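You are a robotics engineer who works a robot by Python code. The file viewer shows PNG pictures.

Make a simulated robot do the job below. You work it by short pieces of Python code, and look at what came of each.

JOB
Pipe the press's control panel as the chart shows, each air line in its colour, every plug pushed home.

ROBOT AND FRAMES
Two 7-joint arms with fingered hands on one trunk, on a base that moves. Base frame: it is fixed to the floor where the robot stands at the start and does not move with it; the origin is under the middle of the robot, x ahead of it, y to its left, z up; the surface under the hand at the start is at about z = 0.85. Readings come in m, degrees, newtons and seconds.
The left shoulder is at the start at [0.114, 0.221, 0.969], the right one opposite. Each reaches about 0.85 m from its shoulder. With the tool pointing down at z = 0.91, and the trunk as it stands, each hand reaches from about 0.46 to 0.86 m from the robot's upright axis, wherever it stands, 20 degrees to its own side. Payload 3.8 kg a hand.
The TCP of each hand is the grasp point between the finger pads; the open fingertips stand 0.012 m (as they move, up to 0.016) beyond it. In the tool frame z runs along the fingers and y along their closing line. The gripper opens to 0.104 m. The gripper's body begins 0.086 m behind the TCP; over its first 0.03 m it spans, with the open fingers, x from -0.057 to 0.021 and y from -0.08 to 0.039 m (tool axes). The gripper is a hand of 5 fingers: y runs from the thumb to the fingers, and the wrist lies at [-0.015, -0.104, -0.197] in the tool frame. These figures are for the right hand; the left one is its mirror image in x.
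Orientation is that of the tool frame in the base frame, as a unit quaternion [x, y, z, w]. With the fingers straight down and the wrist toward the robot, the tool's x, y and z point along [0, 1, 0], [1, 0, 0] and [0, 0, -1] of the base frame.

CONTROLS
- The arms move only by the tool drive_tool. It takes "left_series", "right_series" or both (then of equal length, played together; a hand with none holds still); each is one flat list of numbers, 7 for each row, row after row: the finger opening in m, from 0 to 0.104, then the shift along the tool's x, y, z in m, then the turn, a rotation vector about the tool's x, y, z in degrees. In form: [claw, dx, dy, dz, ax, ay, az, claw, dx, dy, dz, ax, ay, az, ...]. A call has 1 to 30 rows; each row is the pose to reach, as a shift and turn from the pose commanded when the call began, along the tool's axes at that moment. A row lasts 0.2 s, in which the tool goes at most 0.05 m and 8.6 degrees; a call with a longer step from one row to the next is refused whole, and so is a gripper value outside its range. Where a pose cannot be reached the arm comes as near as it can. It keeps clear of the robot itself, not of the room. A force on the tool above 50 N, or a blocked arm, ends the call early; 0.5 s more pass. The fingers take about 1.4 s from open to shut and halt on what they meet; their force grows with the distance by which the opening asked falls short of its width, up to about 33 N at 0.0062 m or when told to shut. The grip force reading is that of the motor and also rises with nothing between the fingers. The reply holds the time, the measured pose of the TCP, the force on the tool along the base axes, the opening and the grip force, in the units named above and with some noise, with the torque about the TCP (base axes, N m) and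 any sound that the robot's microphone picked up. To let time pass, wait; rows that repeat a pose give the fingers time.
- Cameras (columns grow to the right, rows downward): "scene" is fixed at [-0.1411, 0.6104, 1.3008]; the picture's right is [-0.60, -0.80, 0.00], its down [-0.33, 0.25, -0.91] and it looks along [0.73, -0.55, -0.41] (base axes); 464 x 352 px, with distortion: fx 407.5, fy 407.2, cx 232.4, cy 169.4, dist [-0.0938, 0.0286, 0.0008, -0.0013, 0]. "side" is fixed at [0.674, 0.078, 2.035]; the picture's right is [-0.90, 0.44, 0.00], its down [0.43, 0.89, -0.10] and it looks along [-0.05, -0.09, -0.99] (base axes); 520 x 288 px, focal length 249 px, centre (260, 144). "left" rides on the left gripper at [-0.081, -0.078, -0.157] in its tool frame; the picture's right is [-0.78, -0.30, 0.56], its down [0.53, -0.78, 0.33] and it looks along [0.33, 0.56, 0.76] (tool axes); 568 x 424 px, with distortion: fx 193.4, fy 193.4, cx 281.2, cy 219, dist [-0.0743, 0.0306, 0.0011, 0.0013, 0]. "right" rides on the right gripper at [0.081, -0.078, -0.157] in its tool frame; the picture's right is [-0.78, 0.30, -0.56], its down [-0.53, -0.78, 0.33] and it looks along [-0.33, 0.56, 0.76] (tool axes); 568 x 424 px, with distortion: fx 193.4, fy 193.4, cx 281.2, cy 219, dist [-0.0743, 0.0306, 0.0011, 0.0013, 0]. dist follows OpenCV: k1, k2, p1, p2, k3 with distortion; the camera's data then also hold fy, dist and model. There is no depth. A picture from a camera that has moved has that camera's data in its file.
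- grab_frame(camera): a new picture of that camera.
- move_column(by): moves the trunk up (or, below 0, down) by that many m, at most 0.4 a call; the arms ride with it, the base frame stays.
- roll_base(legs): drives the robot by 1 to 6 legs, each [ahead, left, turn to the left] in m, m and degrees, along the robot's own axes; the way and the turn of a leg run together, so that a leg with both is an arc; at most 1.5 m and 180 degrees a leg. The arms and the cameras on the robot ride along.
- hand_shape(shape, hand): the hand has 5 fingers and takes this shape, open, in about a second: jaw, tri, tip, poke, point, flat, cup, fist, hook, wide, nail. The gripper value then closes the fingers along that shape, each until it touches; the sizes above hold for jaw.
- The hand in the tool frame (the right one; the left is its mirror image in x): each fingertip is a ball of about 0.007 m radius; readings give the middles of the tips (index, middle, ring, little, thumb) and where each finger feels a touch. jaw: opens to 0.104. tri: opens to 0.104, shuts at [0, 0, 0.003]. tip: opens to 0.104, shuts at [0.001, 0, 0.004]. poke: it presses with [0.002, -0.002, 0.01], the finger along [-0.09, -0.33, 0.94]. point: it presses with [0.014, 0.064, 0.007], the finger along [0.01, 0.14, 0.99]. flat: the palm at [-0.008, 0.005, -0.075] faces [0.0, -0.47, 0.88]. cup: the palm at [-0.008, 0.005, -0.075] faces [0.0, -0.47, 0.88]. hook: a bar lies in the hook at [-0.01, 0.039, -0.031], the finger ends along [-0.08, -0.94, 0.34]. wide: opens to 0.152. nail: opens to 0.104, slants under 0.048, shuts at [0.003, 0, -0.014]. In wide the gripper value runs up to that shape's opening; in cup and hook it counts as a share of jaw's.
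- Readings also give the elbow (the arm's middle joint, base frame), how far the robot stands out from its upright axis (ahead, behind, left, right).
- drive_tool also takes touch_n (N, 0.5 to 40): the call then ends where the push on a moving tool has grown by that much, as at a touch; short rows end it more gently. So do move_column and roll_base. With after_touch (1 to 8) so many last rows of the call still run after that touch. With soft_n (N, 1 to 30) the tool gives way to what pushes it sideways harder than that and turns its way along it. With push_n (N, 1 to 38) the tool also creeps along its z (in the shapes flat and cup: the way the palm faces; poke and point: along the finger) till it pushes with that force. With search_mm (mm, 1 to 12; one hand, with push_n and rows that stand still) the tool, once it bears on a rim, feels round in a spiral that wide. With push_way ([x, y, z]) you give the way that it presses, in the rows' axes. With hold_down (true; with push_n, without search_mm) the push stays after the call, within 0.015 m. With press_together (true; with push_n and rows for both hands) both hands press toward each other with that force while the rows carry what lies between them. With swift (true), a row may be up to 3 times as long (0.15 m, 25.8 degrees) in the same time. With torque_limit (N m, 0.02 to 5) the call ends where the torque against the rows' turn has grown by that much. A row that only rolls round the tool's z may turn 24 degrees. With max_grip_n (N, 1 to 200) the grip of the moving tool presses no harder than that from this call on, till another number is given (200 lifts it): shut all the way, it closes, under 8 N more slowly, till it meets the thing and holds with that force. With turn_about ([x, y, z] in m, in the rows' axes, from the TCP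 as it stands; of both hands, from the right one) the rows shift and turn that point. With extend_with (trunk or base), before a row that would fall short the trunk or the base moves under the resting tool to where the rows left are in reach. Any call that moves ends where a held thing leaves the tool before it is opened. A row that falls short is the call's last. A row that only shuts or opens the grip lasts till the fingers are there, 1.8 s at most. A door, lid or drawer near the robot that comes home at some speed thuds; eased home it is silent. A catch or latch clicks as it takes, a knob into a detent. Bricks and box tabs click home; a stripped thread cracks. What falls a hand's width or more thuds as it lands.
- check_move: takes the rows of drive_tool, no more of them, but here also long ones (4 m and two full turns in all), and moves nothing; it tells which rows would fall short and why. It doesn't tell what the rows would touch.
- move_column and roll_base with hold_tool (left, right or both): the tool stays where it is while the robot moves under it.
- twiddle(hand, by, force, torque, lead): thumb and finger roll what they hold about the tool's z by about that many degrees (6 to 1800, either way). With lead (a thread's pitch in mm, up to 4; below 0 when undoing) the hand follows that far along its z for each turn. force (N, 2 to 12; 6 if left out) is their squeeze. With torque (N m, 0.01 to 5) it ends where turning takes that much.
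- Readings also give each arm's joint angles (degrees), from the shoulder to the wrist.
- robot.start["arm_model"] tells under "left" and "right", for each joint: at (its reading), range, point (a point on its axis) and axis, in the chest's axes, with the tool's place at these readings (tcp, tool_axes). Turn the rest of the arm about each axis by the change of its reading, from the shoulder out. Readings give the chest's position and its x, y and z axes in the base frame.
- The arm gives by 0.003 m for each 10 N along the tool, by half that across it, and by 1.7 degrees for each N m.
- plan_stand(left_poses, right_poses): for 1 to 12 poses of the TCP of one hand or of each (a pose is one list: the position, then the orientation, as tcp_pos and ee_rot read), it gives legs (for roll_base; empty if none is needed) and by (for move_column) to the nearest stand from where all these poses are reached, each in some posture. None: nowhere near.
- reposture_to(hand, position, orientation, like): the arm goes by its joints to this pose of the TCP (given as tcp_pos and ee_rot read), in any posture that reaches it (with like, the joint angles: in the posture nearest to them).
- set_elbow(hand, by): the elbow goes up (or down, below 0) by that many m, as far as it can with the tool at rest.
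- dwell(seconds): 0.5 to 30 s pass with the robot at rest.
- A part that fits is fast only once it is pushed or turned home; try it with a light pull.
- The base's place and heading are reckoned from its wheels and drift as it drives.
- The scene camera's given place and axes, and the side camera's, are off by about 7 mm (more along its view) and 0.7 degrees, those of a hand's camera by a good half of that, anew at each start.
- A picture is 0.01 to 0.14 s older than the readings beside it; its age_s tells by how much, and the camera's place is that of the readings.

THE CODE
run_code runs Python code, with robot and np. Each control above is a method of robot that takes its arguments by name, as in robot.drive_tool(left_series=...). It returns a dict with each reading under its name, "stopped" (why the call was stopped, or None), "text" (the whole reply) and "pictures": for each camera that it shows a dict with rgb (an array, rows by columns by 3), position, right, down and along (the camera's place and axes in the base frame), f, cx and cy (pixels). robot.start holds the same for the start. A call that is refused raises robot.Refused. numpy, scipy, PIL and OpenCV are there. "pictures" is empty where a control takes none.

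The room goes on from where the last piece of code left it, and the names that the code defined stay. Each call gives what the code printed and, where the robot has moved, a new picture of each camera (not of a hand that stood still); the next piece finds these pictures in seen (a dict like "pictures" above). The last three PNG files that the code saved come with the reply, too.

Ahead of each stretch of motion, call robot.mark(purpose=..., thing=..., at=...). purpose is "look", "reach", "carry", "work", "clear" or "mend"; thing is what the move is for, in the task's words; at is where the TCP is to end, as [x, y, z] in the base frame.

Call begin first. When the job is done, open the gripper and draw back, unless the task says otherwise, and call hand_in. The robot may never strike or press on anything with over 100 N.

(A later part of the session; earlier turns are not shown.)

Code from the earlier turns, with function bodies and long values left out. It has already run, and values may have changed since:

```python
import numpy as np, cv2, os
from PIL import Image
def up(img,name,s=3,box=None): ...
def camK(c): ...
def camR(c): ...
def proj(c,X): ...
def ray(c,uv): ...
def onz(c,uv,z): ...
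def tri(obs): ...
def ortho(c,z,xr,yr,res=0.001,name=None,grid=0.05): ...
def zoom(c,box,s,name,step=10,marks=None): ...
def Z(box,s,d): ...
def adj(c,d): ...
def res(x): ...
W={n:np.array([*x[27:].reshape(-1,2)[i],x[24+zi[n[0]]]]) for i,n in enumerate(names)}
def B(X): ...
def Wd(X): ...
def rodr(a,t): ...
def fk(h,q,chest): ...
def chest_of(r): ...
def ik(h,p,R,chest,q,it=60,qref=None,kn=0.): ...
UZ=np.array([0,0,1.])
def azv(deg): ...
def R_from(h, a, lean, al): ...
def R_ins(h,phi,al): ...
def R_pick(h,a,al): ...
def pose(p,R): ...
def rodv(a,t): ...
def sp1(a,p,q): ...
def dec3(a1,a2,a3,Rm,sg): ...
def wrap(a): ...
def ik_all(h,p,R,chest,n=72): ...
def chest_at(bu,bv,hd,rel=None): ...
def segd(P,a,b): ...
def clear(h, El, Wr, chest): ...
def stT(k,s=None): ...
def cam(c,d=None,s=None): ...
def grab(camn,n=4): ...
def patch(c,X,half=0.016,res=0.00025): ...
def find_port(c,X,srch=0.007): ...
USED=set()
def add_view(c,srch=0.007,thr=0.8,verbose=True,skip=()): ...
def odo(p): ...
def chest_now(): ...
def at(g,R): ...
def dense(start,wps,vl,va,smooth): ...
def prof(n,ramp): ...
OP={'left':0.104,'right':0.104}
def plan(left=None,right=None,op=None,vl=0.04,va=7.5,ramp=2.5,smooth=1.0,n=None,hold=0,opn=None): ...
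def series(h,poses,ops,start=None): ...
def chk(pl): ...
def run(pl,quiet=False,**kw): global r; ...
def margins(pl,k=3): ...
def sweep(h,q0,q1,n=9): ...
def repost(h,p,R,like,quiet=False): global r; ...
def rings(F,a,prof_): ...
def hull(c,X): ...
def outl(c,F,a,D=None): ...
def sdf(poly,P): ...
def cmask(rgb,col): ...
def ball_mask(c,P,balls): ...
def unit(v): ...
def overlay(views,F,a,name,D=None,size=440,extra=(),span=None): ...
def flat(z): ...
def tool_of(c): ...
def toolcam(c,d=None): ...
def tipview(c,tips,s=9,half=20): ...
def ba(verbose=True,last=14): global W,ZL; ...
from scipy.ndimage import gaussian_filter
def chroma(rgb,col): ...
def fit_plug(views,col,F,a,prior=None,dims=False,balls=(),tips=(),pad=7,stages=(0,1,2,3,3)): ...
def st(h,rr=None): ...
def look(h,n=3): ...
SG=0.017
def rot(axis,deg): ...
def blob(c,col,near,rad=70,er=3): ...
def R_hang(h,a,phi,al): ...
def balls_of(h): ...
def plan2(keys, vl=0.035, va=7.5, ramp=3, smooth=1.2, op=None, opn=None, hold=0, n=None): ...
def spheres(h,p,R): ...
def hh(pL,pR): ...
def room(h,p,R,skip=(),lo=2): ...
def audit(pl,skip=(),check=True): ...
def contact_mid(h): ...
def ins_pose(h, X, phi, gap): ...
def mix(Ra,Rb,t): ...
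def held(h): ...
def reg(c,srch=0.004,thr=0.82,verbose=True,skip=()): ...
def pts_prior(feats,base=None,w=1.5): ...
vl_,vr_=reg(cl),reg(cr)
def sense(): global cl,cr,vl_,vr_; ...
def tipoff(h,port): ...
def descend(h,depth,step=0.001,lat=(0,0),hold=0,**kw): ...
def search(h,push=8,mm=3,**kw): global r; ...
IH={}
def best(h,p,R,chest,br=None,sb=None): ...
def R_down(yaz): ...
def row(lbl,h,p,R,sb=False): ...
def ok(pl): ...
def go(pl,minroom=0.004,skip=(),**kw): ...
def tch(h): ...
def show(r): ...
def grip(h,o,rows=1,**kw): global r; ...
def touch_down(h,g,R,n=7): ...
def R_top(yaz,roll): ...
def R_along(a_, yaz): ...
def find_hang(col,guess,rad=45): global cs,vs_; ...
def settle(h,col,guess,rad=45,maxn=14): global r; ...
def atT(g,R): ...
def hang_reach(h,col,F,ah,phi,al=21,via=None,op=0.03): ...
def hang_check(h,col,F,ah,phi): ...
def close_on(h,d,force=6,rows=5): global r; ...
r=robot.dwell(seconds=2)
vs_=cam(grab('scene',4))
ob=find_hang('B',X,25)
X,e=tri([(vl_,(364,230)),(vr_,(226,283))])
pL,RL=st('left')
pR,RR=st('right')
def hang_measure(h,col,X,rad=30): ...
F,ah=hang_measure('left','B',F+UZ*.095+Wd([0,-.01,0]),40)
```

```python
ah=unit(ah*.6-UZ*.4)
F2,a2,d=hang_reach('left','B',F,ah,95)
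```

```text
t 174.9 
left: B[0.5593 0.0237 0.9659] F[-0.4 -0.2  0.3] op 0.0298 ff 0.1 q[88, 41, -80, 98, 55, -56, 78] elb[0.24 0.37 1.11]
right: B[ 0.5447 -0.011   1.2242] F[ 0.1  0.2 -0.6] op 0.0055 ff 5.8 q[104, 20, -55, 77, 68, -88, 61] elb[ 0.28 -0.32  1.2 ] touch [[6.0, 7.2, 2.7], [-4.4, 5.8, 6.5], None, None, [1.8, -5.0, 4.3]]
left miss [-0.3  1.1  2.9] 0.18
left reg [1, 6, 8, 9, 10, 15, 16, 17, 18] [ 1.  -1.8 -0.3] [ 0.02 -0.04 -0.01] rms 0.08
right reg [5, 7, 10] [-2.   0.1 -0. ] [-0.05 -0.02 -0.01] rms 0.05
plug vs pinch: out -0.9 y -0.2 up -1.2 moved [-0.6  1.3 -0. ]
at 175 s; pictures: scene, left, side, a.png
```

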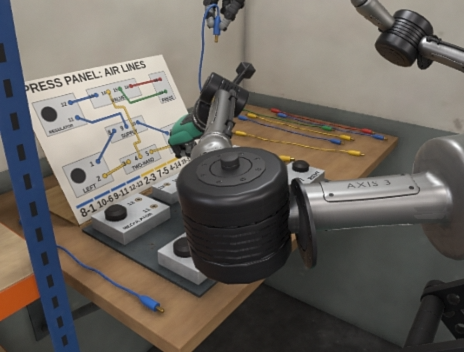

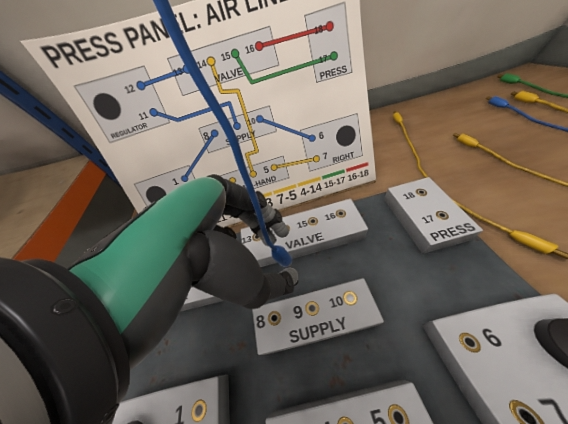

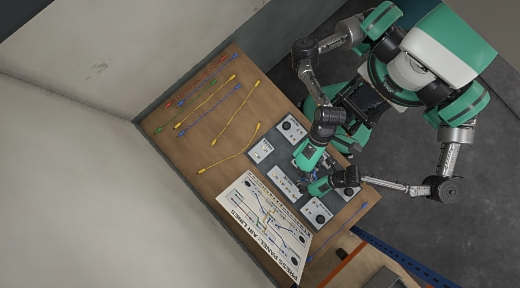

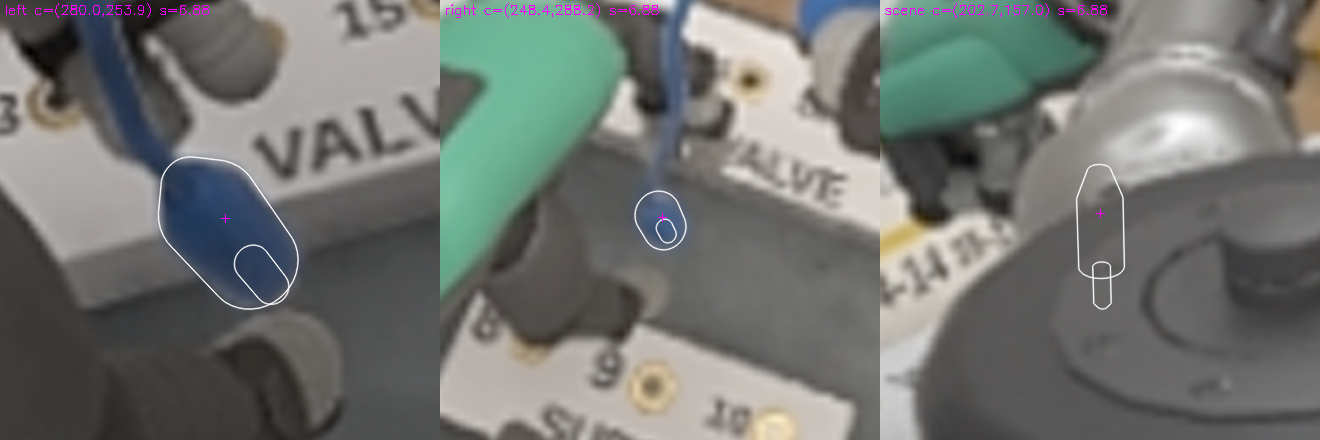

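```python
close_on('left',d*0)
def ih_nom(h,al=12):
    sg=1 if h=='right' else -1; a_=np.array([-sg*np.sin(np.radians(al)),0,np.cos(np.radians(al))]); IH[h]=(np.array([sg*.001,.002,.0045])+a_*SG,a_)
ih_nom('left'); ih_nom('right')
pL,RL=st('left'); pR,RR=st('right')
eL=ins_pose('left',W['p12'],100,0.03); eR=ins_pose('right',W['p13']+Wd([0,-0.07,0]),-90,0.035)
robot.mark(purpose='carry',thing='blue air line to ports 12 and 13',at=odo(eL[0]))
pl=plan2([{'left':(Wd([0.59,0.09,0.975]),mix(RL,eL[1],.5)),'right':(Wd([0.58,-0.04,1.13]),mix(RR,eR[1],.4))},{'left':eL,'right':eR}],vl=0.03)
go(pl,max_grip_n=12); print(r['left_fingertips'],r['right_fingertips'])
sense(); vs_=cam(grab('scene',4))
Image.fromarray(np.vstack([overlay([vl_,vr_,vs_],*held(h),None,span=25,extra=[held(h)[0]-held(h)[1]*.034]) for h in ('left','right')])).save('a.png')
```

```text
t 176.9 
left: B[0.5589 0.0236 0.964 ] F[-0.6 -0.3 -0.2] op 0.0028 ff 4.7 q[88, 41, -80, 98, 55, -56, 78] elb[0.24 0.37 1.11] touch [[-3.9, 3.9, 3.4], [5.9, 4.9, 4.8], None, None, [-1.7, -7.1, 3.5]]
right: B[ 0.5447 -0.0111  1.224 ] F[ 0.3  0.2 -0.2] op 0.0055 ff 5.5 q[104, 20, -55, 77, 68, -88, 61] elb[ 0.28 -0.32  1.2 ] touch [[5.7, 7.5, 2.9], [-4.8, 5.7, 6.4], None, None, [2.8, -4.7, 4.1]]
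tips [[-7.7, 7.5, 4.0], [9.2, 9.4, 4.3], [-1.0, -13.1, 4.1]]
hands -2
Traceback (most recent call last):
  File "code73", line 10, in <module>
    go(pl,max_grip_n=12); print(r['left_fingertips'],r['right_fingertips'])
    ~~^^^^^^^^^^^^^^^^^^
  File "code51", line 18, in go
    if not(ok(pl) and good): raise RuntimeError('not run')
                             ^^^^^^^^^^^^^^^^^^^^^^^^^^^^^
RuntimeError: not run
at 177 s; pictures: scene, left, side
```

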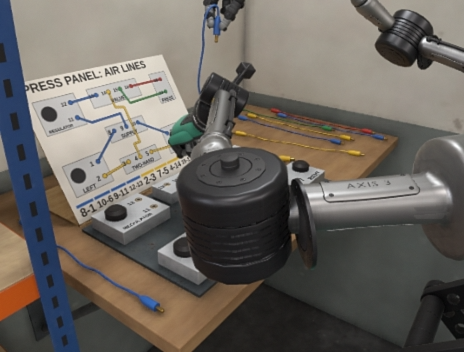

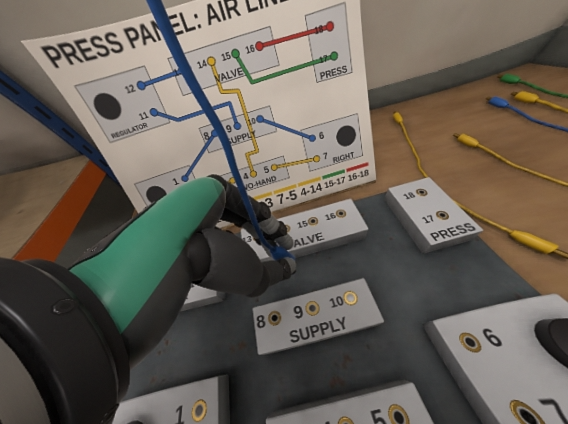

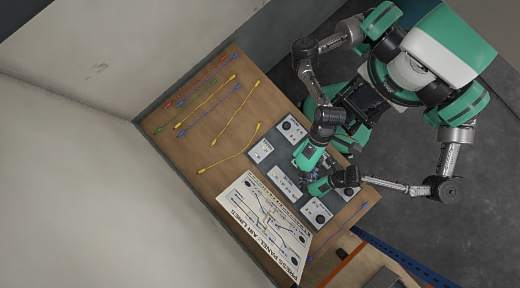

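```python
eR=ins_pose('right',W['p13']+Wd([-0.01,-0.125,0]),-90,0.035)
pl=plan2([{'left':(Wd([0.59,0.09,0.975]),mix(RL,eL[1],.5)),'right':(Wd([0.58,-0.06,1.13]),mix(RR,eR[1],.4))},{'left':eL,'right':eR}],vl=0.03)
go(pl,max_grip_n=12); print(r['left_fingertips'],r['right_fingertips'])
sense(); vs_=cam(grab('scene',4))
Image.fromarray(np.vstack([overlay([vl_,vr_,vs_],*held(h),None,span=25,extra=[held(h)[0]-held(h)[1]*.034]) for h in ('left','right')])).save('a.png')
```

```text
t 180.1 
left: B[0.6315 0.1423 0.95  ] F[ 0.6  1.3 -0.8] op 0.0038 ff 8.7 q[92, 38, -82, 77, 61, -61, 58] elb[0.25 0.36 1.13] touch [[-4.3, 3.2, 3.1], [7.3, 4.8, 5.8], None, None, [-0.3, -5.7, 3.1]]
right: B[ 0.6268 -0.0693  0.957 ] F[ 0.4 -0.1  0.8] op 0.0052 ff 11.5 q[83, 24, -67, 73, 53, -68, 50] elb[ 0.27 -0.33  1.09] touch [[7.8, 7.8, 3.4], [-4.0, 4.8, 6.2], None, None, [1.8, -4.1, 2.6]]
left miss [-0.8 -1.5 -1.7] 0.21
right miss [2.6 0.4 0.3] 0.49
[[-0.0088, 0.0071, 0.0028], [0.0092, 0.0094, 0.0043], [0.0245, -0.0042, -0.0666], [0.0368, -0.0064, -0.0713], [-0.001, -0.0108, 0.0026]] [[0.0094, 0.0123, 0.0037], [-0.0092, 0.0077, 0.0027], [-0.0251, -0.0036, -0.0656], [-0.0368, -0.0057, -0.072], [0.0018, -0.0098, 0.0025]]
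left reg [8, 9, 11, 12, 13, 14, 15, 16] [-0.4 -0.4  0.3] [ 0.    0.01 -0.04] rms 0.07
right reg [8, 9, 10, 11, 12, 13, 14, 15, 17, 18] [-0.3 -0.5 -0.6] [-0.05  0.06 -0.01] rms 0.07
at 180 s; pictures: scene, right, left, side, a.png
```

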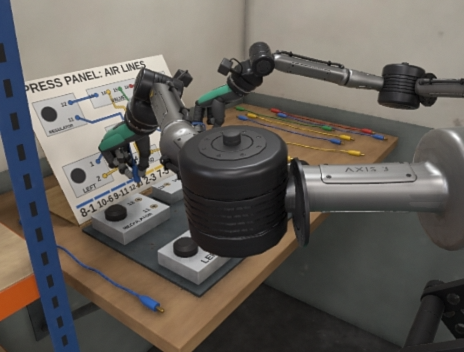

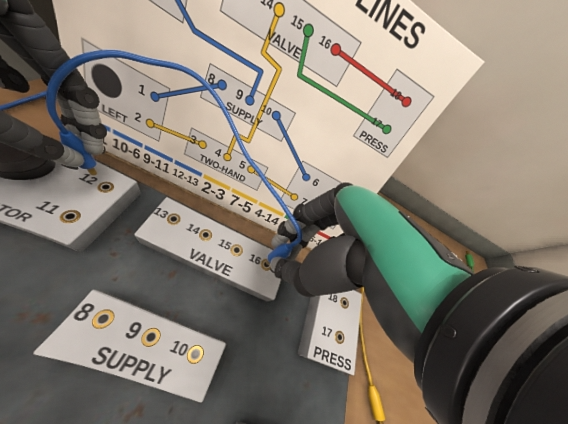

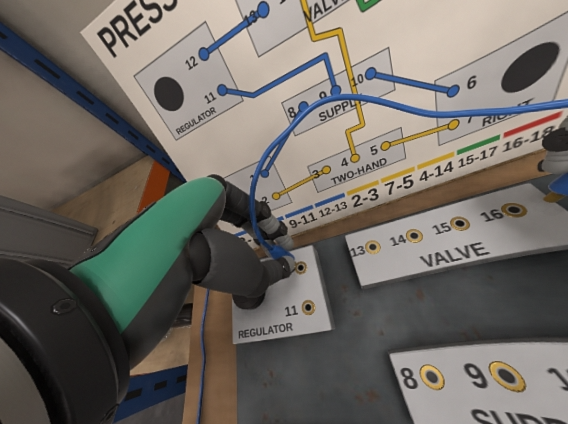

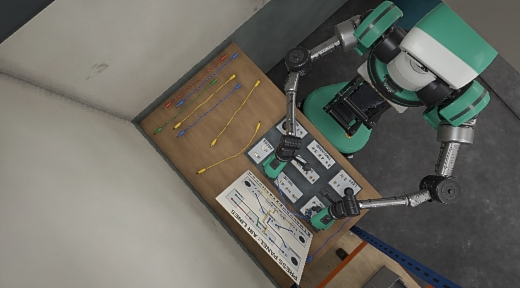

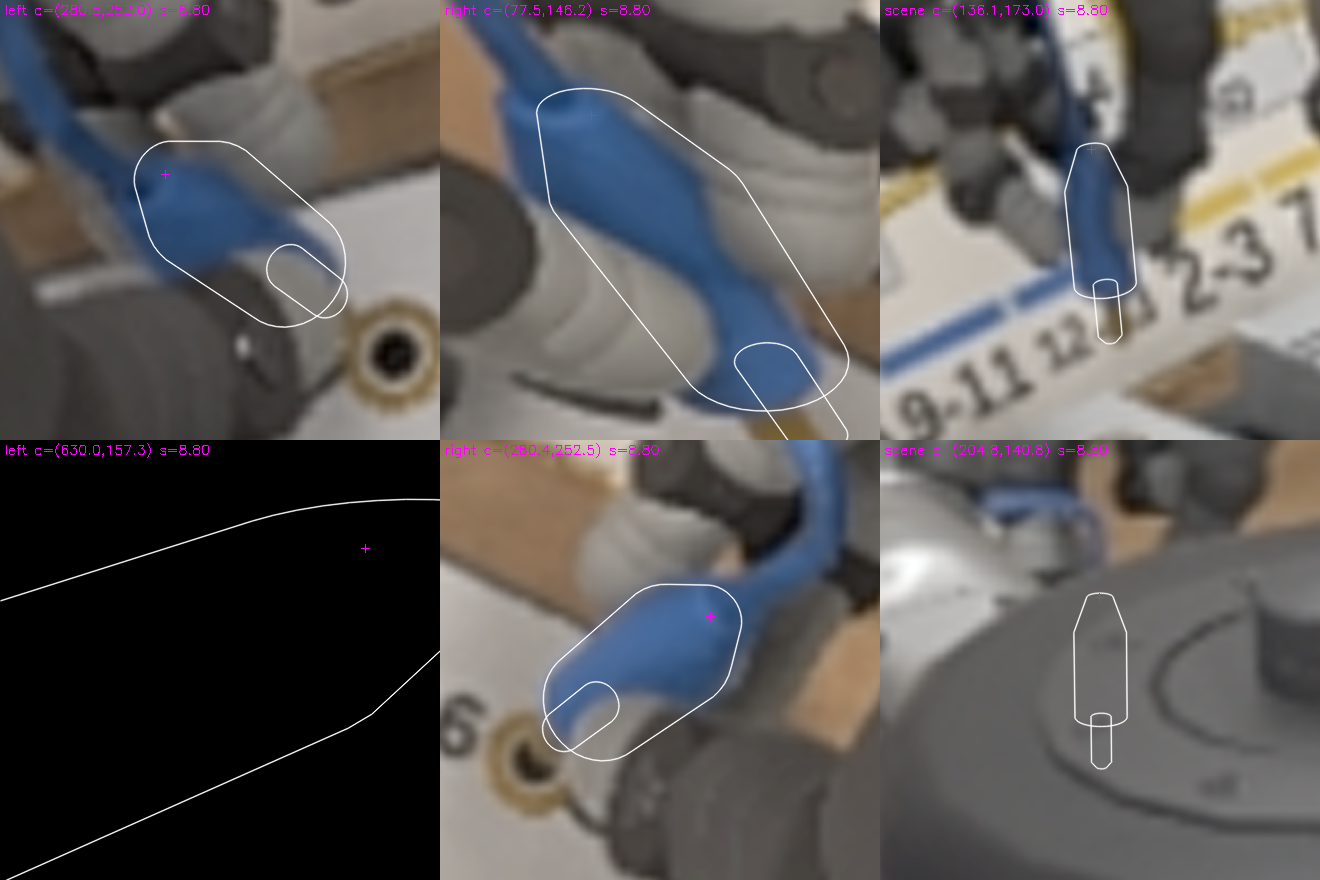

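```python
def balls_of(h):
    p,R=st(h); t=np.array(r[h+'_fingertips']); o=[(t[0],.008),(t[4],.0098),(t[4]+[0,-.005,-.008],.0112),(t[4]+[0,-.011,-.019],.012),(t[0]+[0,.006,-.008],.0085)]
    if r[h+'_shape']=='tri': o+=[(t[1],.008),(t[1]+[0,.006,-.008],.0085)]
    return [(p+R@x,rad) for x,rad in o]
def inview(v,X,m=12):
    u=proj(v,X)[0]; H_,W__=v['rgb'].shape[:2]; return m<u[0]<W__-m and m<u[1]<H_-m and unit(X-v['position'])@v['along']>.45
CROP=[]
def crops(views,F,a_,name='a.png',size=480,extra=()):
    global CROP; CROP=[]; ims=[]
    for v in views:
        o=outl(v,F,a_); al=np.vstack(o); ctr=(al.min(0)+al.max(0))/2; half=int(max((al.max(0)-al.min(0)).max()*.72,15)); s=size/(2*half); CROP.append((v,ctr,s,size))
        M=np.array([[s,0,size/2-s*ctr[0]],[0,s,size/2-s*ctr[1]]]); im=cv2.warpAffine(v['rgb'],M,(size,size),flags=cv2.INTER_CUBIC)
        im=np.ascontiguousarray(np.clip(255*(im/255.)**.7,0,255).astype(np.uint8)); im2=im.copy()
        for hh_ in o[:2]: cv2.polylines(im2,[np.round(((hh_-ctr)*s+size/2)*8).astype(np.int32)],True,(255,255,255),1,cv2.LINE_AA,3)
        for X,colr in [(F-a_*.034,(255,0,255)),(F+a_*.0135,(255,0,255))]+[(x,(0,255,0)) for x in extra]:
            q=(proj(v,X)[0]-ctr)*s+size/2; cv2.drawMarker(im2,(int(q[0]),int(q[1])),colr,cv2.MARKER_CROSS,9,1)
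        ims.append(im2)
    Image.fromarray(np.hstack(ims)).save(name)
def pk(x,y):
    v,ctr,s,size=CROP[int(x//CROP[0][3])]; return v,ctr+(np.array([x%size,y])-size/2)/s
def fit_held(h,col,feats=(),use_scene=False,port=None,name='a.png',sa=.12,sf=.004):
    F0,a0=held(h); own=vl_ if h=='left' else vr_; oth=vr_ if h=='left' else vl_
    vs=[own]+([oth] if inview(oth,F0) else []); fs=[(pk(x,y)[0],s,pk(x,y)[1]) for s,x,y in feats]
    vv=vs+([vs_] if use_scene else [])
    F,a_=fit_plug(vv,col,F0,a0,balls=balls_of(h),stages=(1,2,3,3),prior=pts_prior(fs,lambda F_,aa:np.r_[(aa-a0)/sa,(F_-aa*SG-F0+a0*SG)/sf],2.))
    p,R=st(h); IH[h]=(R.T@(F-p),R.T@a_)
    print(h,'grip pt',(R.T@(F-a_*SG-p)*1e3).round(1),'dir in tool',(R.T@a_).round(3),'world',B(a_).round(3),'tip-port',tipoff(h,port).round(1) if port else '',[(proj(c,F+a_*s)[0]-uv).round(1).tolist() for c,s,uv in fs])
    crops(vs+[vs_],F,a_,name,extra=[W['p%d'%port]] if port else [])
fit_held('left','B',use_scene=True,port=12)
```

```text
left grip pt [0.5 0.2 4. ] dir in tool [ 0.208 -0.008  0.978] world [-0.005 -0.004 -1.   ] tip-port [-2.1  0.3 28.6] []
at 180 s; pictures: a.png
```

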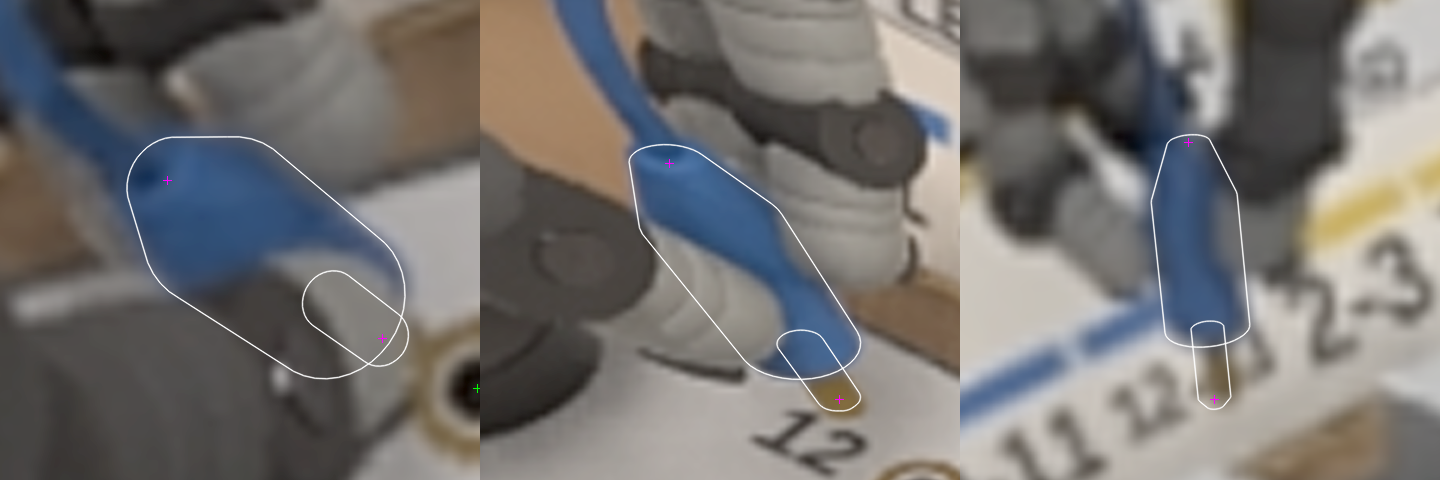

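```python
fit_held('left','B',feats=[(-.034,153,178),(-.034,667,156),(.0135,843,402),(.0135,1222,390)],use_scene=True,port=12,name='b.png')
def hover(h,port,phi,gap=0.004,**kw):
    robot.mark(purpose='work',thing='plug into port %d'%port,at=odo(ins_pose(h,W['p%d'%port],phi,-0.0145)[0]))
    go(plan(**{h:[ins_pose(h,W['p%d'%port],phi,gap)]},vl=0.012,va=3,ramp=2,hold=1),minroom=0.001,quiet=True,**kw); show(r)
    global vs_
    sense(); vs_=cam(grab('scene',4)); print('tip-port',tipoff(h,port).round(1))
hover('left',12,100)
fit_held('left','B',port=12,sa=.04,sf=.002)
```

```text
left grip pt [0.6 0.5 3.7] dir in tool [ 0.173 -0.036  0.984] world [-0.027 -0.043 -0.999] tip-port [-2.5 -0.8 28.9] [[0.2, -0.3], [-0.2, 0.0], [-0.0, 0.1], [-0.1, 0.5]]
t 181.5 
left: B[0.6342 0.1439 0.9271] F[ 0.1 -0.4 -0.4] op 0.0038 ff 8.3 q[90, 37, -83, 77, 56, -60, 60] elb[0.25 0.35 1.12] touch [[-4.3, 4.4, 2.8], [6.8, 5.1, 4.5], None, None, [-0.1, -6.1, 3.6]]
right: B[ 0.6257 -0.0684  0.9576] F[-0.3 -0.   0.4] op 0.004 ff 11.7 q[83, 24, -67, 73, 53, -68, 50] elb[ 0.27 -0.33  1.09] touch [[6.3, 7.7, 2.7], [-4.4, 5.3, 5.6], None, None, [0.9, -4.1, 3.4]]
left reg [8, 11, 13, 14, 15, 16] [-0.2  0.9  0.5] [ 0.    0.02 -0.06] rms 0.14
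right reg [8, 9, 10, 11, 12, 13, 14, 15, 17, 18] [-0.4 -0.6 -0.5] [-0.01  0.04  0.  ] rms 0.08
tip-port [-0.1  0.5  5.8]
left grip pt [0.6 0.2 3.8] dir in tool [ 0.174 -0.038  0.984] world [-0.004  0.001 -1.   ] tip-port [-0.5  0.4  5.6] []
at 182 s; pictures: scene, left, side, b.png, a.png
```

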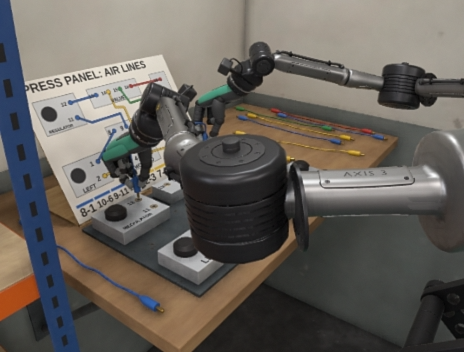

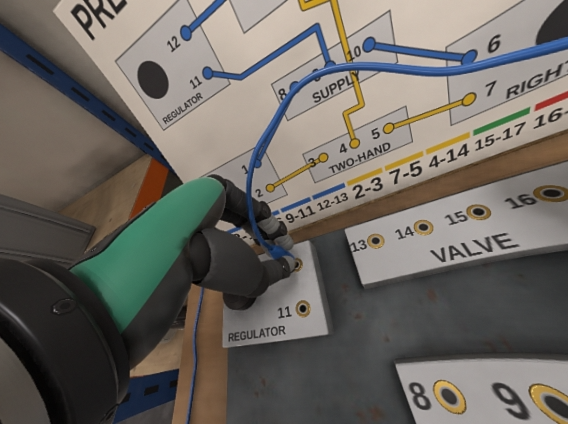

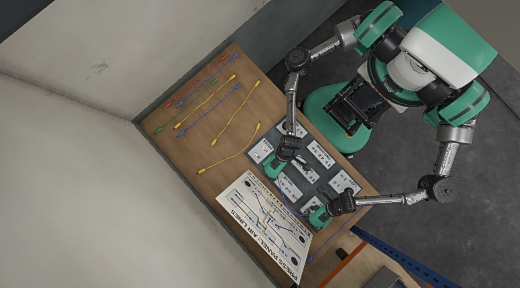

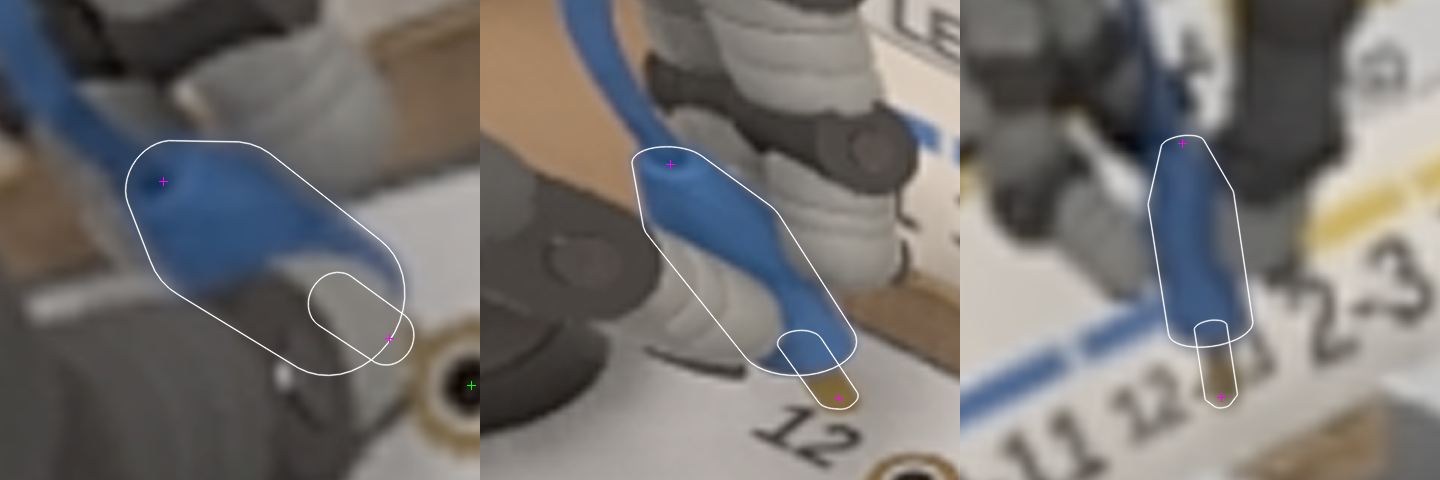

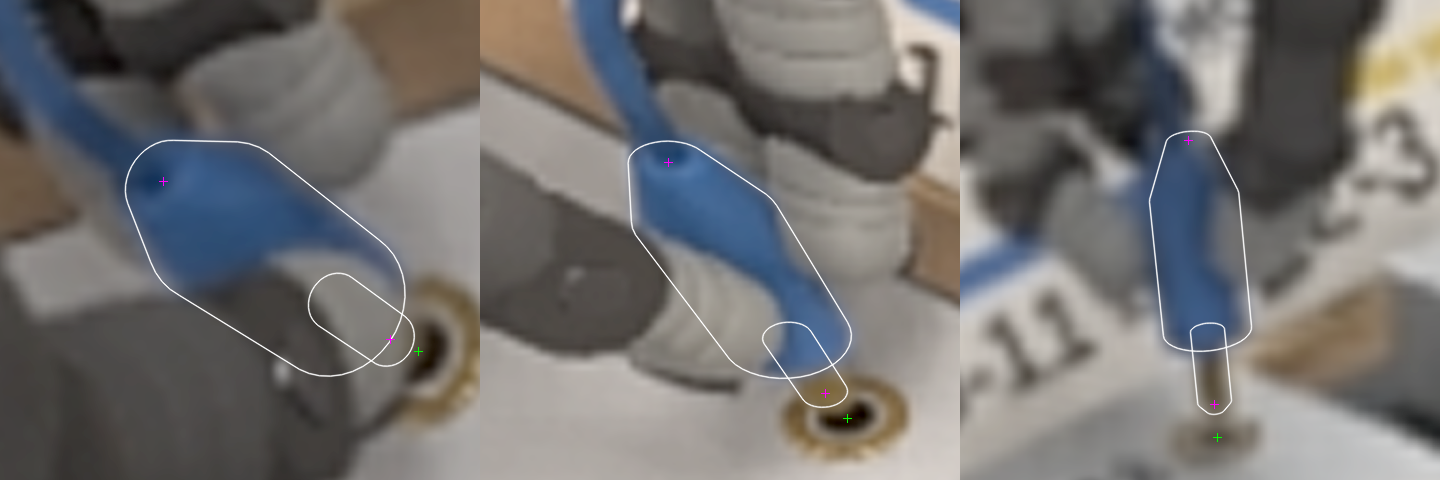

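```python
descend('left',0.0215,0.001,lat=(0.4,-0.3),touch_n=5)
print(tipoff('left',12)); sense(); vs_=cam(grab('scene',4)); print(tipoff('left',12))
crops([vl_,vr_,vs_],*held('left'),extra=[W['p12']])
```

```text
t 185.2 STOPPED stopped in row 16 (left hand): the force on the tool changed by as much as was asked; the 
left: B[0.6343 0.1423 0.9153] F[-0.3  0.9 -0.2] op 0.0021 ff 11.7 q[90, 37, -85, 76, 56, -58, 61] elb[0.25 0.35 1.12] touch [[-5.2, 3.7, 2.8], [6.0, 5.3, 4.9], None, None, [-1.3, -5.6, 4.3]]
right: B[ 0.6255 -0.0684  0.9578] F[-0.3  0.4 -0.3] op 0.0054 ff 12.0 q[83, 24, -67, 73, 53, -68, 50] elb[ 0.27 -0.33  1.09] touch [[7.0, 7.5, 3.4], [-4.5, 4.4, 6.6], None, None, [1.8, -4.6, 2.1]]
[-0.0394  0.091  -6.1618]
left reg [8, 11, 13, 14, 15] [ 0.3 -1.   0.7] [-0.01 -0.   -0.05] rms 0.03
right reg [8, 9, 10, 11, 13, 14, 15, 17, 18] [-0.4 -0.6 -0.6] [-0.03  0.06 -0.01] rms 0.06
[ 0.5795  1.0624 -6.3554]
at 185 s; pictures: scene, left, side, a.png
```

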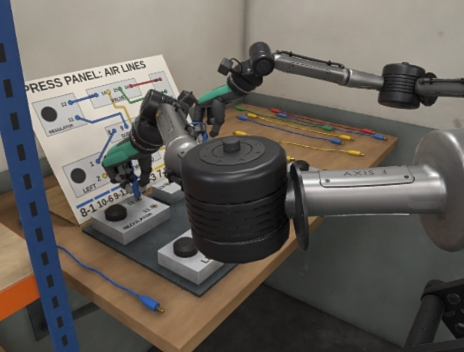

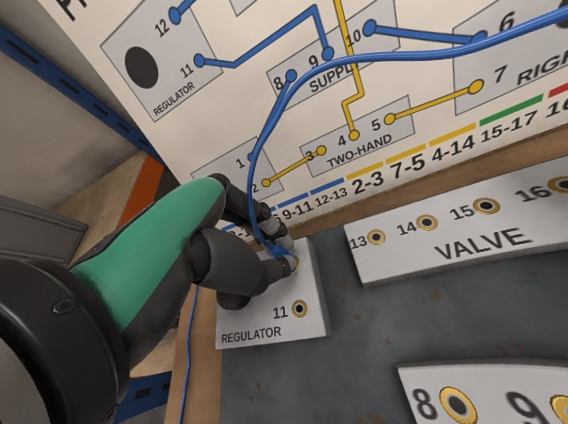

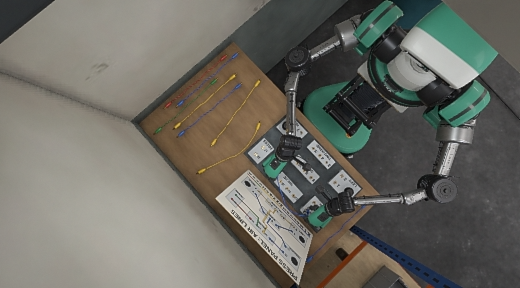

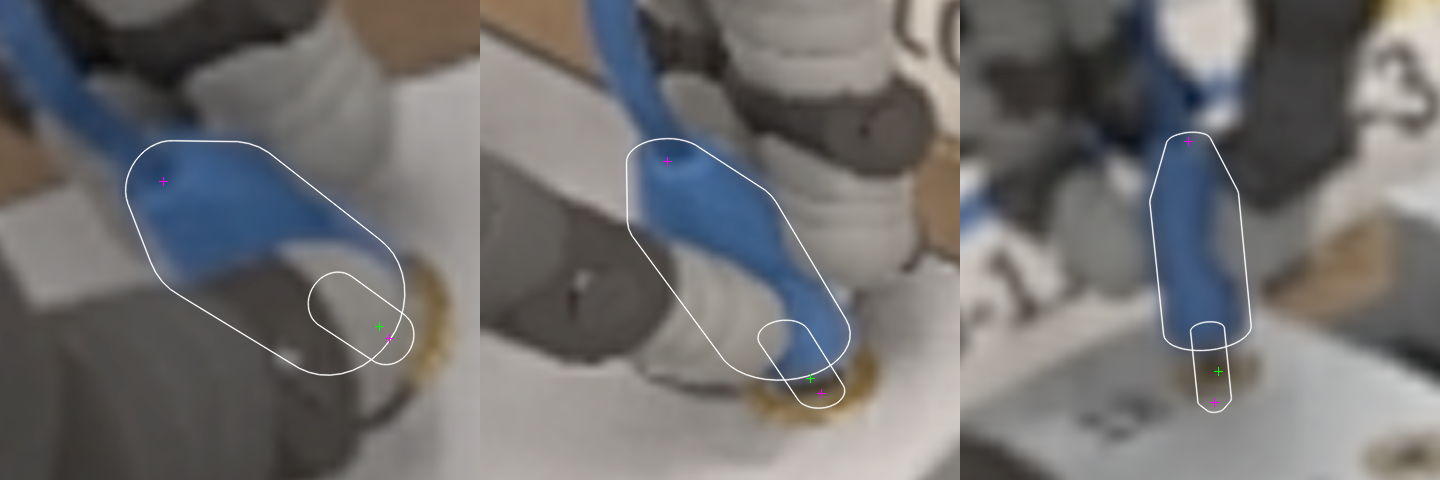

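```python
descend('left',0.014,0.001,touch_n=12)
print(tipoff('left',12)); sense(); vs_=cam(grab('scene',4)); print(tipoff('left',12))
crops([vl_,vr_,vs_],*held('left'),extra=[W['p12']])
```

```text
t 188.8 STOPPED stopped in row 14 (left hand): the force on the tool changed by as much as was asked; the 
left: B[0.6352 0.1425 0.9115] F[-0.4  0.4  1.6] op 0.0014 ff 11.8 q[89, 37, -85, 77, 55, -57, 62] elb[0.25 0.35 1.11] touch [[-5.4, 3.2, 2.8], [5.3, 4.3, 4.8], None, None, [-1.5, -6.3, 4.6]]
right: B[ 0.624  -0.0685  0.9594] F[-0.1 -0.4 -0.1] op 0.0054 ff 11.9 q[83, 24, -67, 73, 53, -68, 50] elb[ 0.27 -0.33  1.09] touch [[6.1, 8.1, 3.2], [-5.1, 5.2, 6.8], None, None, [0.3, -4.4, 3.3]]
[ 1.0921  0.4482 -9.9521]
left reg [8, 11, 13, 14, 15] [ 0.9 -0.   0.7] [-0.08 -0.05 -0.07] rms 0.1
right reg [8, 9, 10, 11, 13, 14, 15, 17, 18] [-0.5  1.  -0.6] [ 0.02 -0.03 -0.02] rms 0.05
[ 0.8494  0.4599 -9.7557]
at 189 s; pictures: scene, left, side, a.png
```

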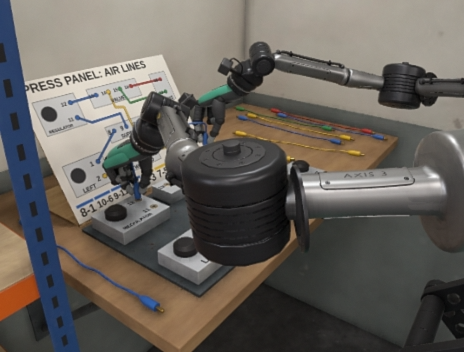

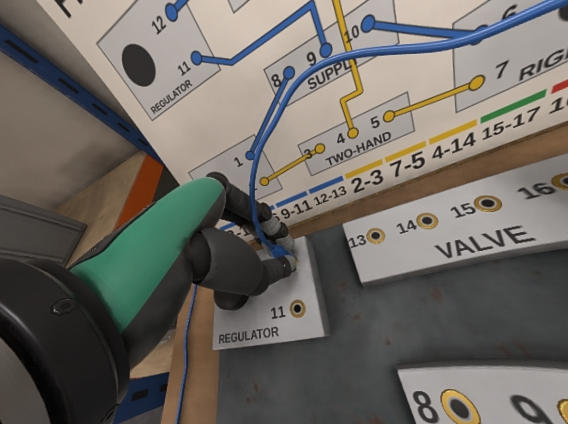

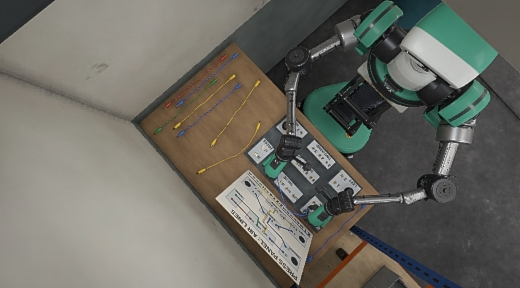

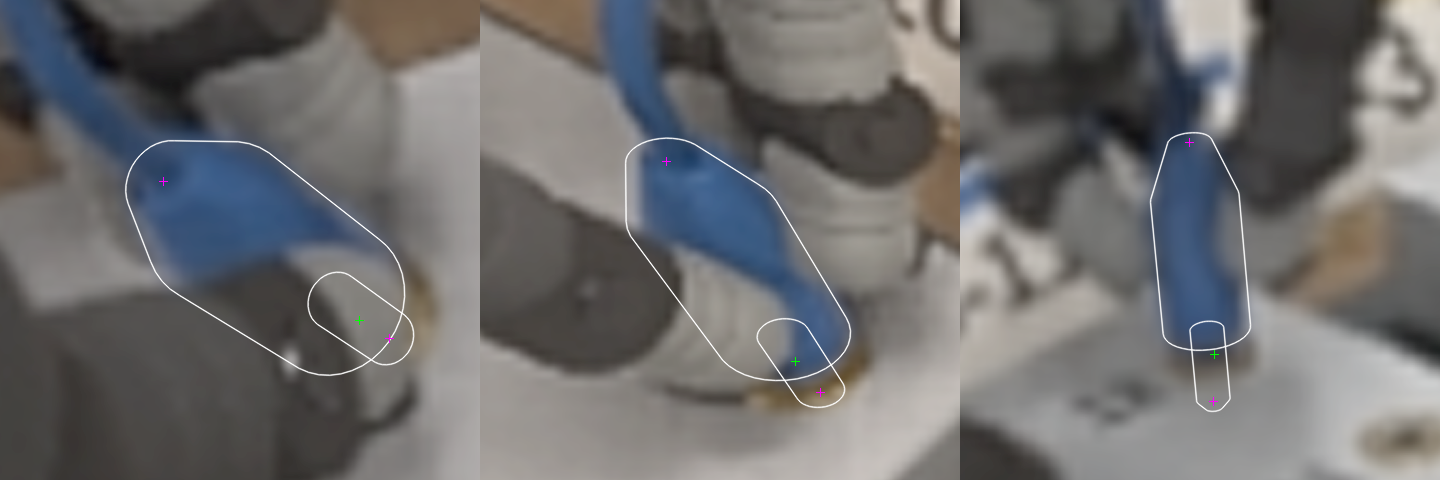

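```python
def push(h,n,rows=8,**kw):
    global r
    p,R=st(h); r=robot.drive_tool(**{h+'_series':[OP[h],0,0,0,0,0,0]*rows},push_n=n,push_way=[float(x) for x in R.T@(-UZ)],**kw); show(r)
push('left',17,8,max_grip_n=20); print(r['left_fingertips'])
print(tipoff('left',12)); sense(); vs_=cam(grab('scene',4)); print(tipoff('left',12))
crops([vl_,vr_,vs_],*held('left'),extra=[W['p12']])
```

```text
t 190.6 
left: B[0.6336 0.1426 0.9066] F[-0.4  0.8 14.6] op 0.0009 ff 20.2 q[88, 37, -85, 76, 54, -57, 62] elb[0.25 0.35 1.11] touch [[-5.0, 3.9, 2.8], [3.6, 6.1, 6.3], None, None, [-2.3, -7.1, 2.3]]
right: B[ 0.623  -0.0683  0.9589] F[ 0.6  0.5 -0.1] op 0.0052 ff 11.9 q[83, 24, -67, 73, 53, -68, 50] elb[ 0.27 -0.33  1.09] touch [[6.1, 8.2, 2.8], [-5.8, 4.3, 4.8], None, None, [0.3, -4.2, 2.6]]
EXTRA ['heard: snap']
[[-0.0086, 0.006, 0.0042], [0.007, 0.0092, 0.0048], [0.0245, -0.0042, -0.0666], [0.0368, -0.0064, -0.0713], [-0.0032, -0.0114, 0.0028]]
[ -0.4113   0.4592 -14.8541]
left reg [11, 13, 14, 15] [-0.5  0.1  0. ] [-0.02 -0.01 -0.03] rms 0.04
right reg [8, 9, 10, 11, 13, 14, 15, 17, 18] [-0.1 -0.7  0.3] [ 0.01  0.04 -0.18] rms 0.06
[  1.0769   0.5807 -15.0635]
at 191 s; pictures: scene, left, side, a.png
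```

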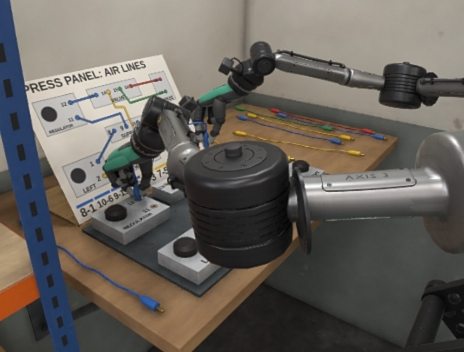

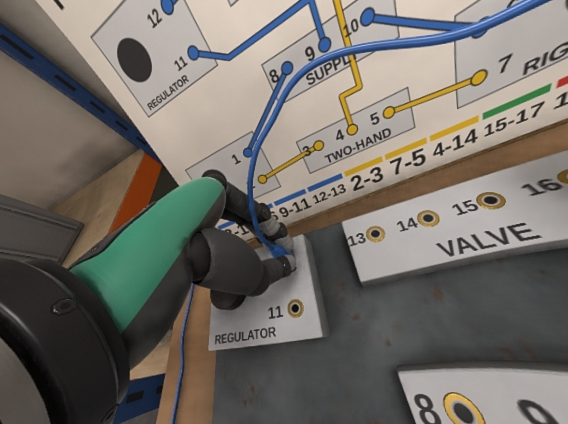

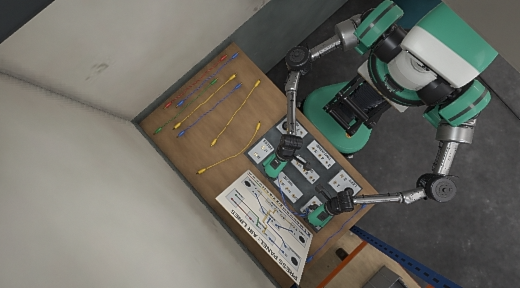

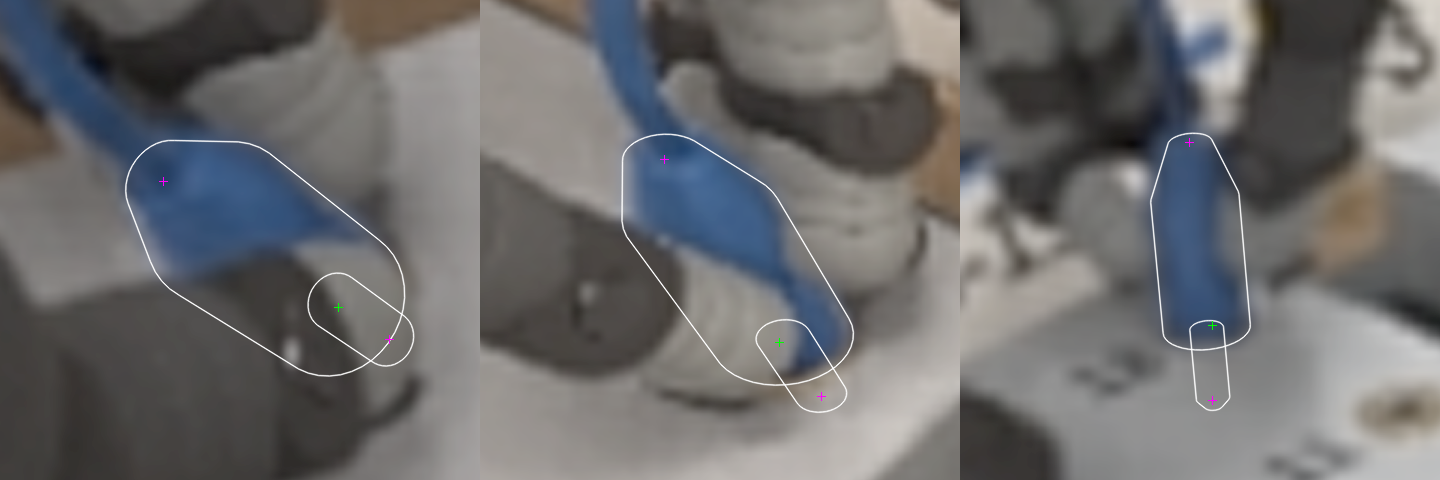

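```python
z0=st('left')[0][2]
descend('left',-0.003,0.0015); print(tipoff('left',12))
descend('left',-0.006,0.001,touch_n=4,hold=0); print(tipoff('left',12))
```

```text
t 191.1 
left: B[0.635  0.1427 0.9065] F[-2.3  1.3 11.8] op 0.0009 ff 19.8 q[88, 37, -84, 76, 54, -57, 62] elb[0.25 0.35 1.11] touch [[-5.4, 4.1, 3.2], [3.5, 6.4, 5.6], None, None, [-1.9, -7.1, 4.0]]
right: B[ 0.6244 -0.0691  0.9583] F[-1.1  0.2 -0.6] op 0.0052 ff 12.0 q[83, 24, -67, 73, 53, -68, 50] elb[ 0.27 -0.33  1.09] touch [[6.3, 7.8, 3.3], [-5.1, 4.8, 5.5], None, None, [1.1, -3.5, 3.0]]
[  1.0867   0.6844 -14.9628]
t 192.6 
left: B[0.6367 0.1436 0.9062] F[ 2.5 -0.9  2.3] op 0.0011 ff 20.7 q[88, 37, -84, 76, 55, -57, 61] elb[0.25 0.36 1.11] touch [[-5.0, 4.5, 2.2], [3.8, 6.0, 6.2], None, None, [-2.5, -6.8, 3.1]]
right: B[ 0.6257 -0.0686  0.9574] F[ 0.4 -0.2 -0.3] op 0.0052 ff 12.3 q[83, 24, -67, 73, 53, -68, 50] elb[ 0.27 -0.33  1.09] touch [[5.9, 8.0, 2.7], [-5.4, 5.6, 5.1], None, None, [1.3, -4.3, 4.1]]
[  2.4504   1.6563 -15.2667]
at 193 s; pictures: scene, side
```

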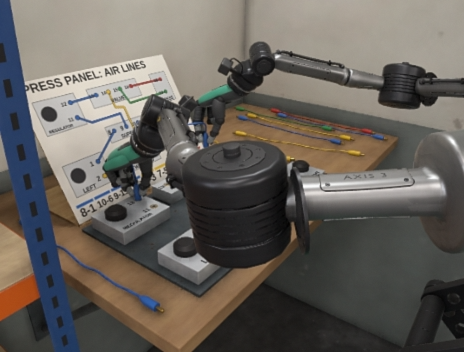

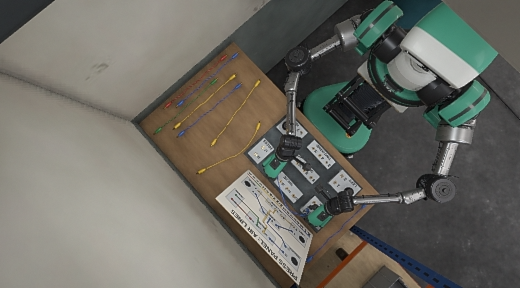

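```python
descend('left',-0.0045,0.0015,hold=2); print(tipoff('left',12))
```

```text
t 194.1 
left: B[0.6347 0.1455 0.9068] F[-3.8  0.5 -3.2] op 0.0002 ff 20.0 q[88, 37, -84, 77, 55, -58, 61] elb[0.25 0.36 1.11] touch [[-6.9, 5.4, 4.1], [5.9, 5.6, 11.3], None, None, [-2.5, -4.3, 3.2]]
right: B[ 0.625  -0.0684  0.959 ] F[-0.4 -0.3 -0.5] op 0.0052 ff 11.9 q[83, 24, -67, 73, 53, -68, 50] elb[ 0.27 -0.33  1.09] touch [[6.8, 6.2, 2.8], [-5.2, 5.8, 3.9], None, None, [1.0, -4.9, 2.6]]
[  0.2152   3.6527 -14.6671]
at 194 s; pictures: scene, side
```

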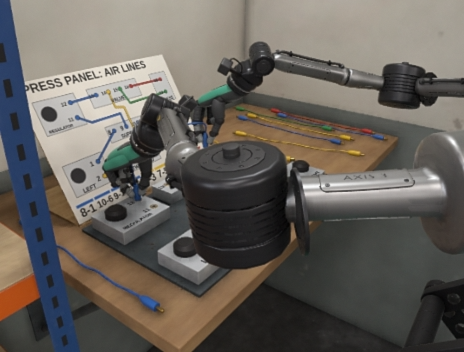

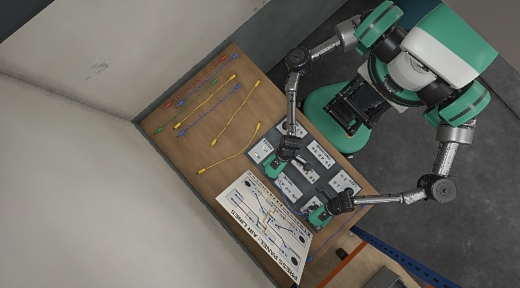

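```python
def release(h,port,phi,to,op=0.03):
    global r
    p,R=st(h); robot.mark(purpose='clear',thing='plug in port %d'%port,at=odo(to[0]))
    r=robot.drive_tool(**{h+'_series':[op,0,0,0,0,0,0]},max_grip_n=6); OP[h]=op
    if r[h+'_opening']<op-.008: r=robot.drive_tool(**{h+'_series':[op,0,0,0,0,0,0]*2})
    USED.add(port); IH.pop(h,None); print('released',r[h+'_opening'],r['stopped'])
    p,R=st(h); return [(p+UZ*.012+azv(phi)*.012,R),(p+UZ*.04+azv(phi)*.04,R),to]
toL=(Wd([0.60,0.235,0.975]),R_ins('left',85,15))
w=release('left',12,100,toL)
go(plan(left=w,vl=0.025,smooth=.7),skip=(12,),minroom=0)
eR=ins_pose('right',W['p13'],-90,0.022); robot.mark(purpose='carry',thing='blue plug to port 13',at=odo(eR[0]))
go(plan(right=[eR],vl=0.025,hold=1),max_grip_n=12)
sense(); vs_=cam(grab('scene',4)); fit_held('right','B',port=13)
```

```text
released 0.0308 None
left room {'rack': 13, 'blocks': 24}
t 198.2 
left: B[0.604  0.2336 0.9739] F[0.2 0.3 0.6] op 0.031 ff 0.1 q[88, 53, -74, 78, 84, -57, 23] elb[0.2  0.42 1.12]
right: B[ 0.6252 -0.0686  0.9579] F[ 0.1 -0.6  0.2] op 0.0046 ff 11.6 q[83, 24, -67, 73, 53, -68, 50] elb[ 0.28 -0.33  1.09] touch [[6.8, 7.4, 3.3], [-5.1, 4.8, 6.4], None, None, [2.8, -5.1, 3.2]]
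left miss [ 4.  -1.4 -1.1] 1.23
t 200.1 
left: B[0.6042 0.2332 0.974 ] F[ 0.5  0.4 -0.3] op 0.031 ff 0.1 q[88, 52, -74, 78, 83, -57, 24] elb[0.2  0.42 1.12]
right: B[0.6353 0.0546 0.9438] F[ 0.7  0.8 -0.6] op 0.0046 ff 11.4 q[86, 2, -69, 52, 46, -66, 54] elb[ 0.29 -0.22  1.1 ] touch [[6.1, 8.2, 2.9], [-4.7, 5.3, 5.6], None, None, [2.2, -5.7, 2.4]]
right miss [ 1.  -0.7 -0. ] 0.35
left reg [1, 8, 9, 11, 13, 15, 16] [-0.5 -0.6  0.4] [ 0.05  0.08 -0.02] rms 0.09
right reg [8, 9, 10, 11, 13, 16] [-1.5  0.1  0.3] [ 0.01 -0.05 -0.14] rms 0.08
right grip pt [1.6 1.2 3.5] dir in tool [-0.176 -0.003  0.984] world [-0.002  0.031 -1.   ] tip-port [-0.7 -0.  22.9] []
at 200 s; pictures: scene, right, left, side, a.png
```

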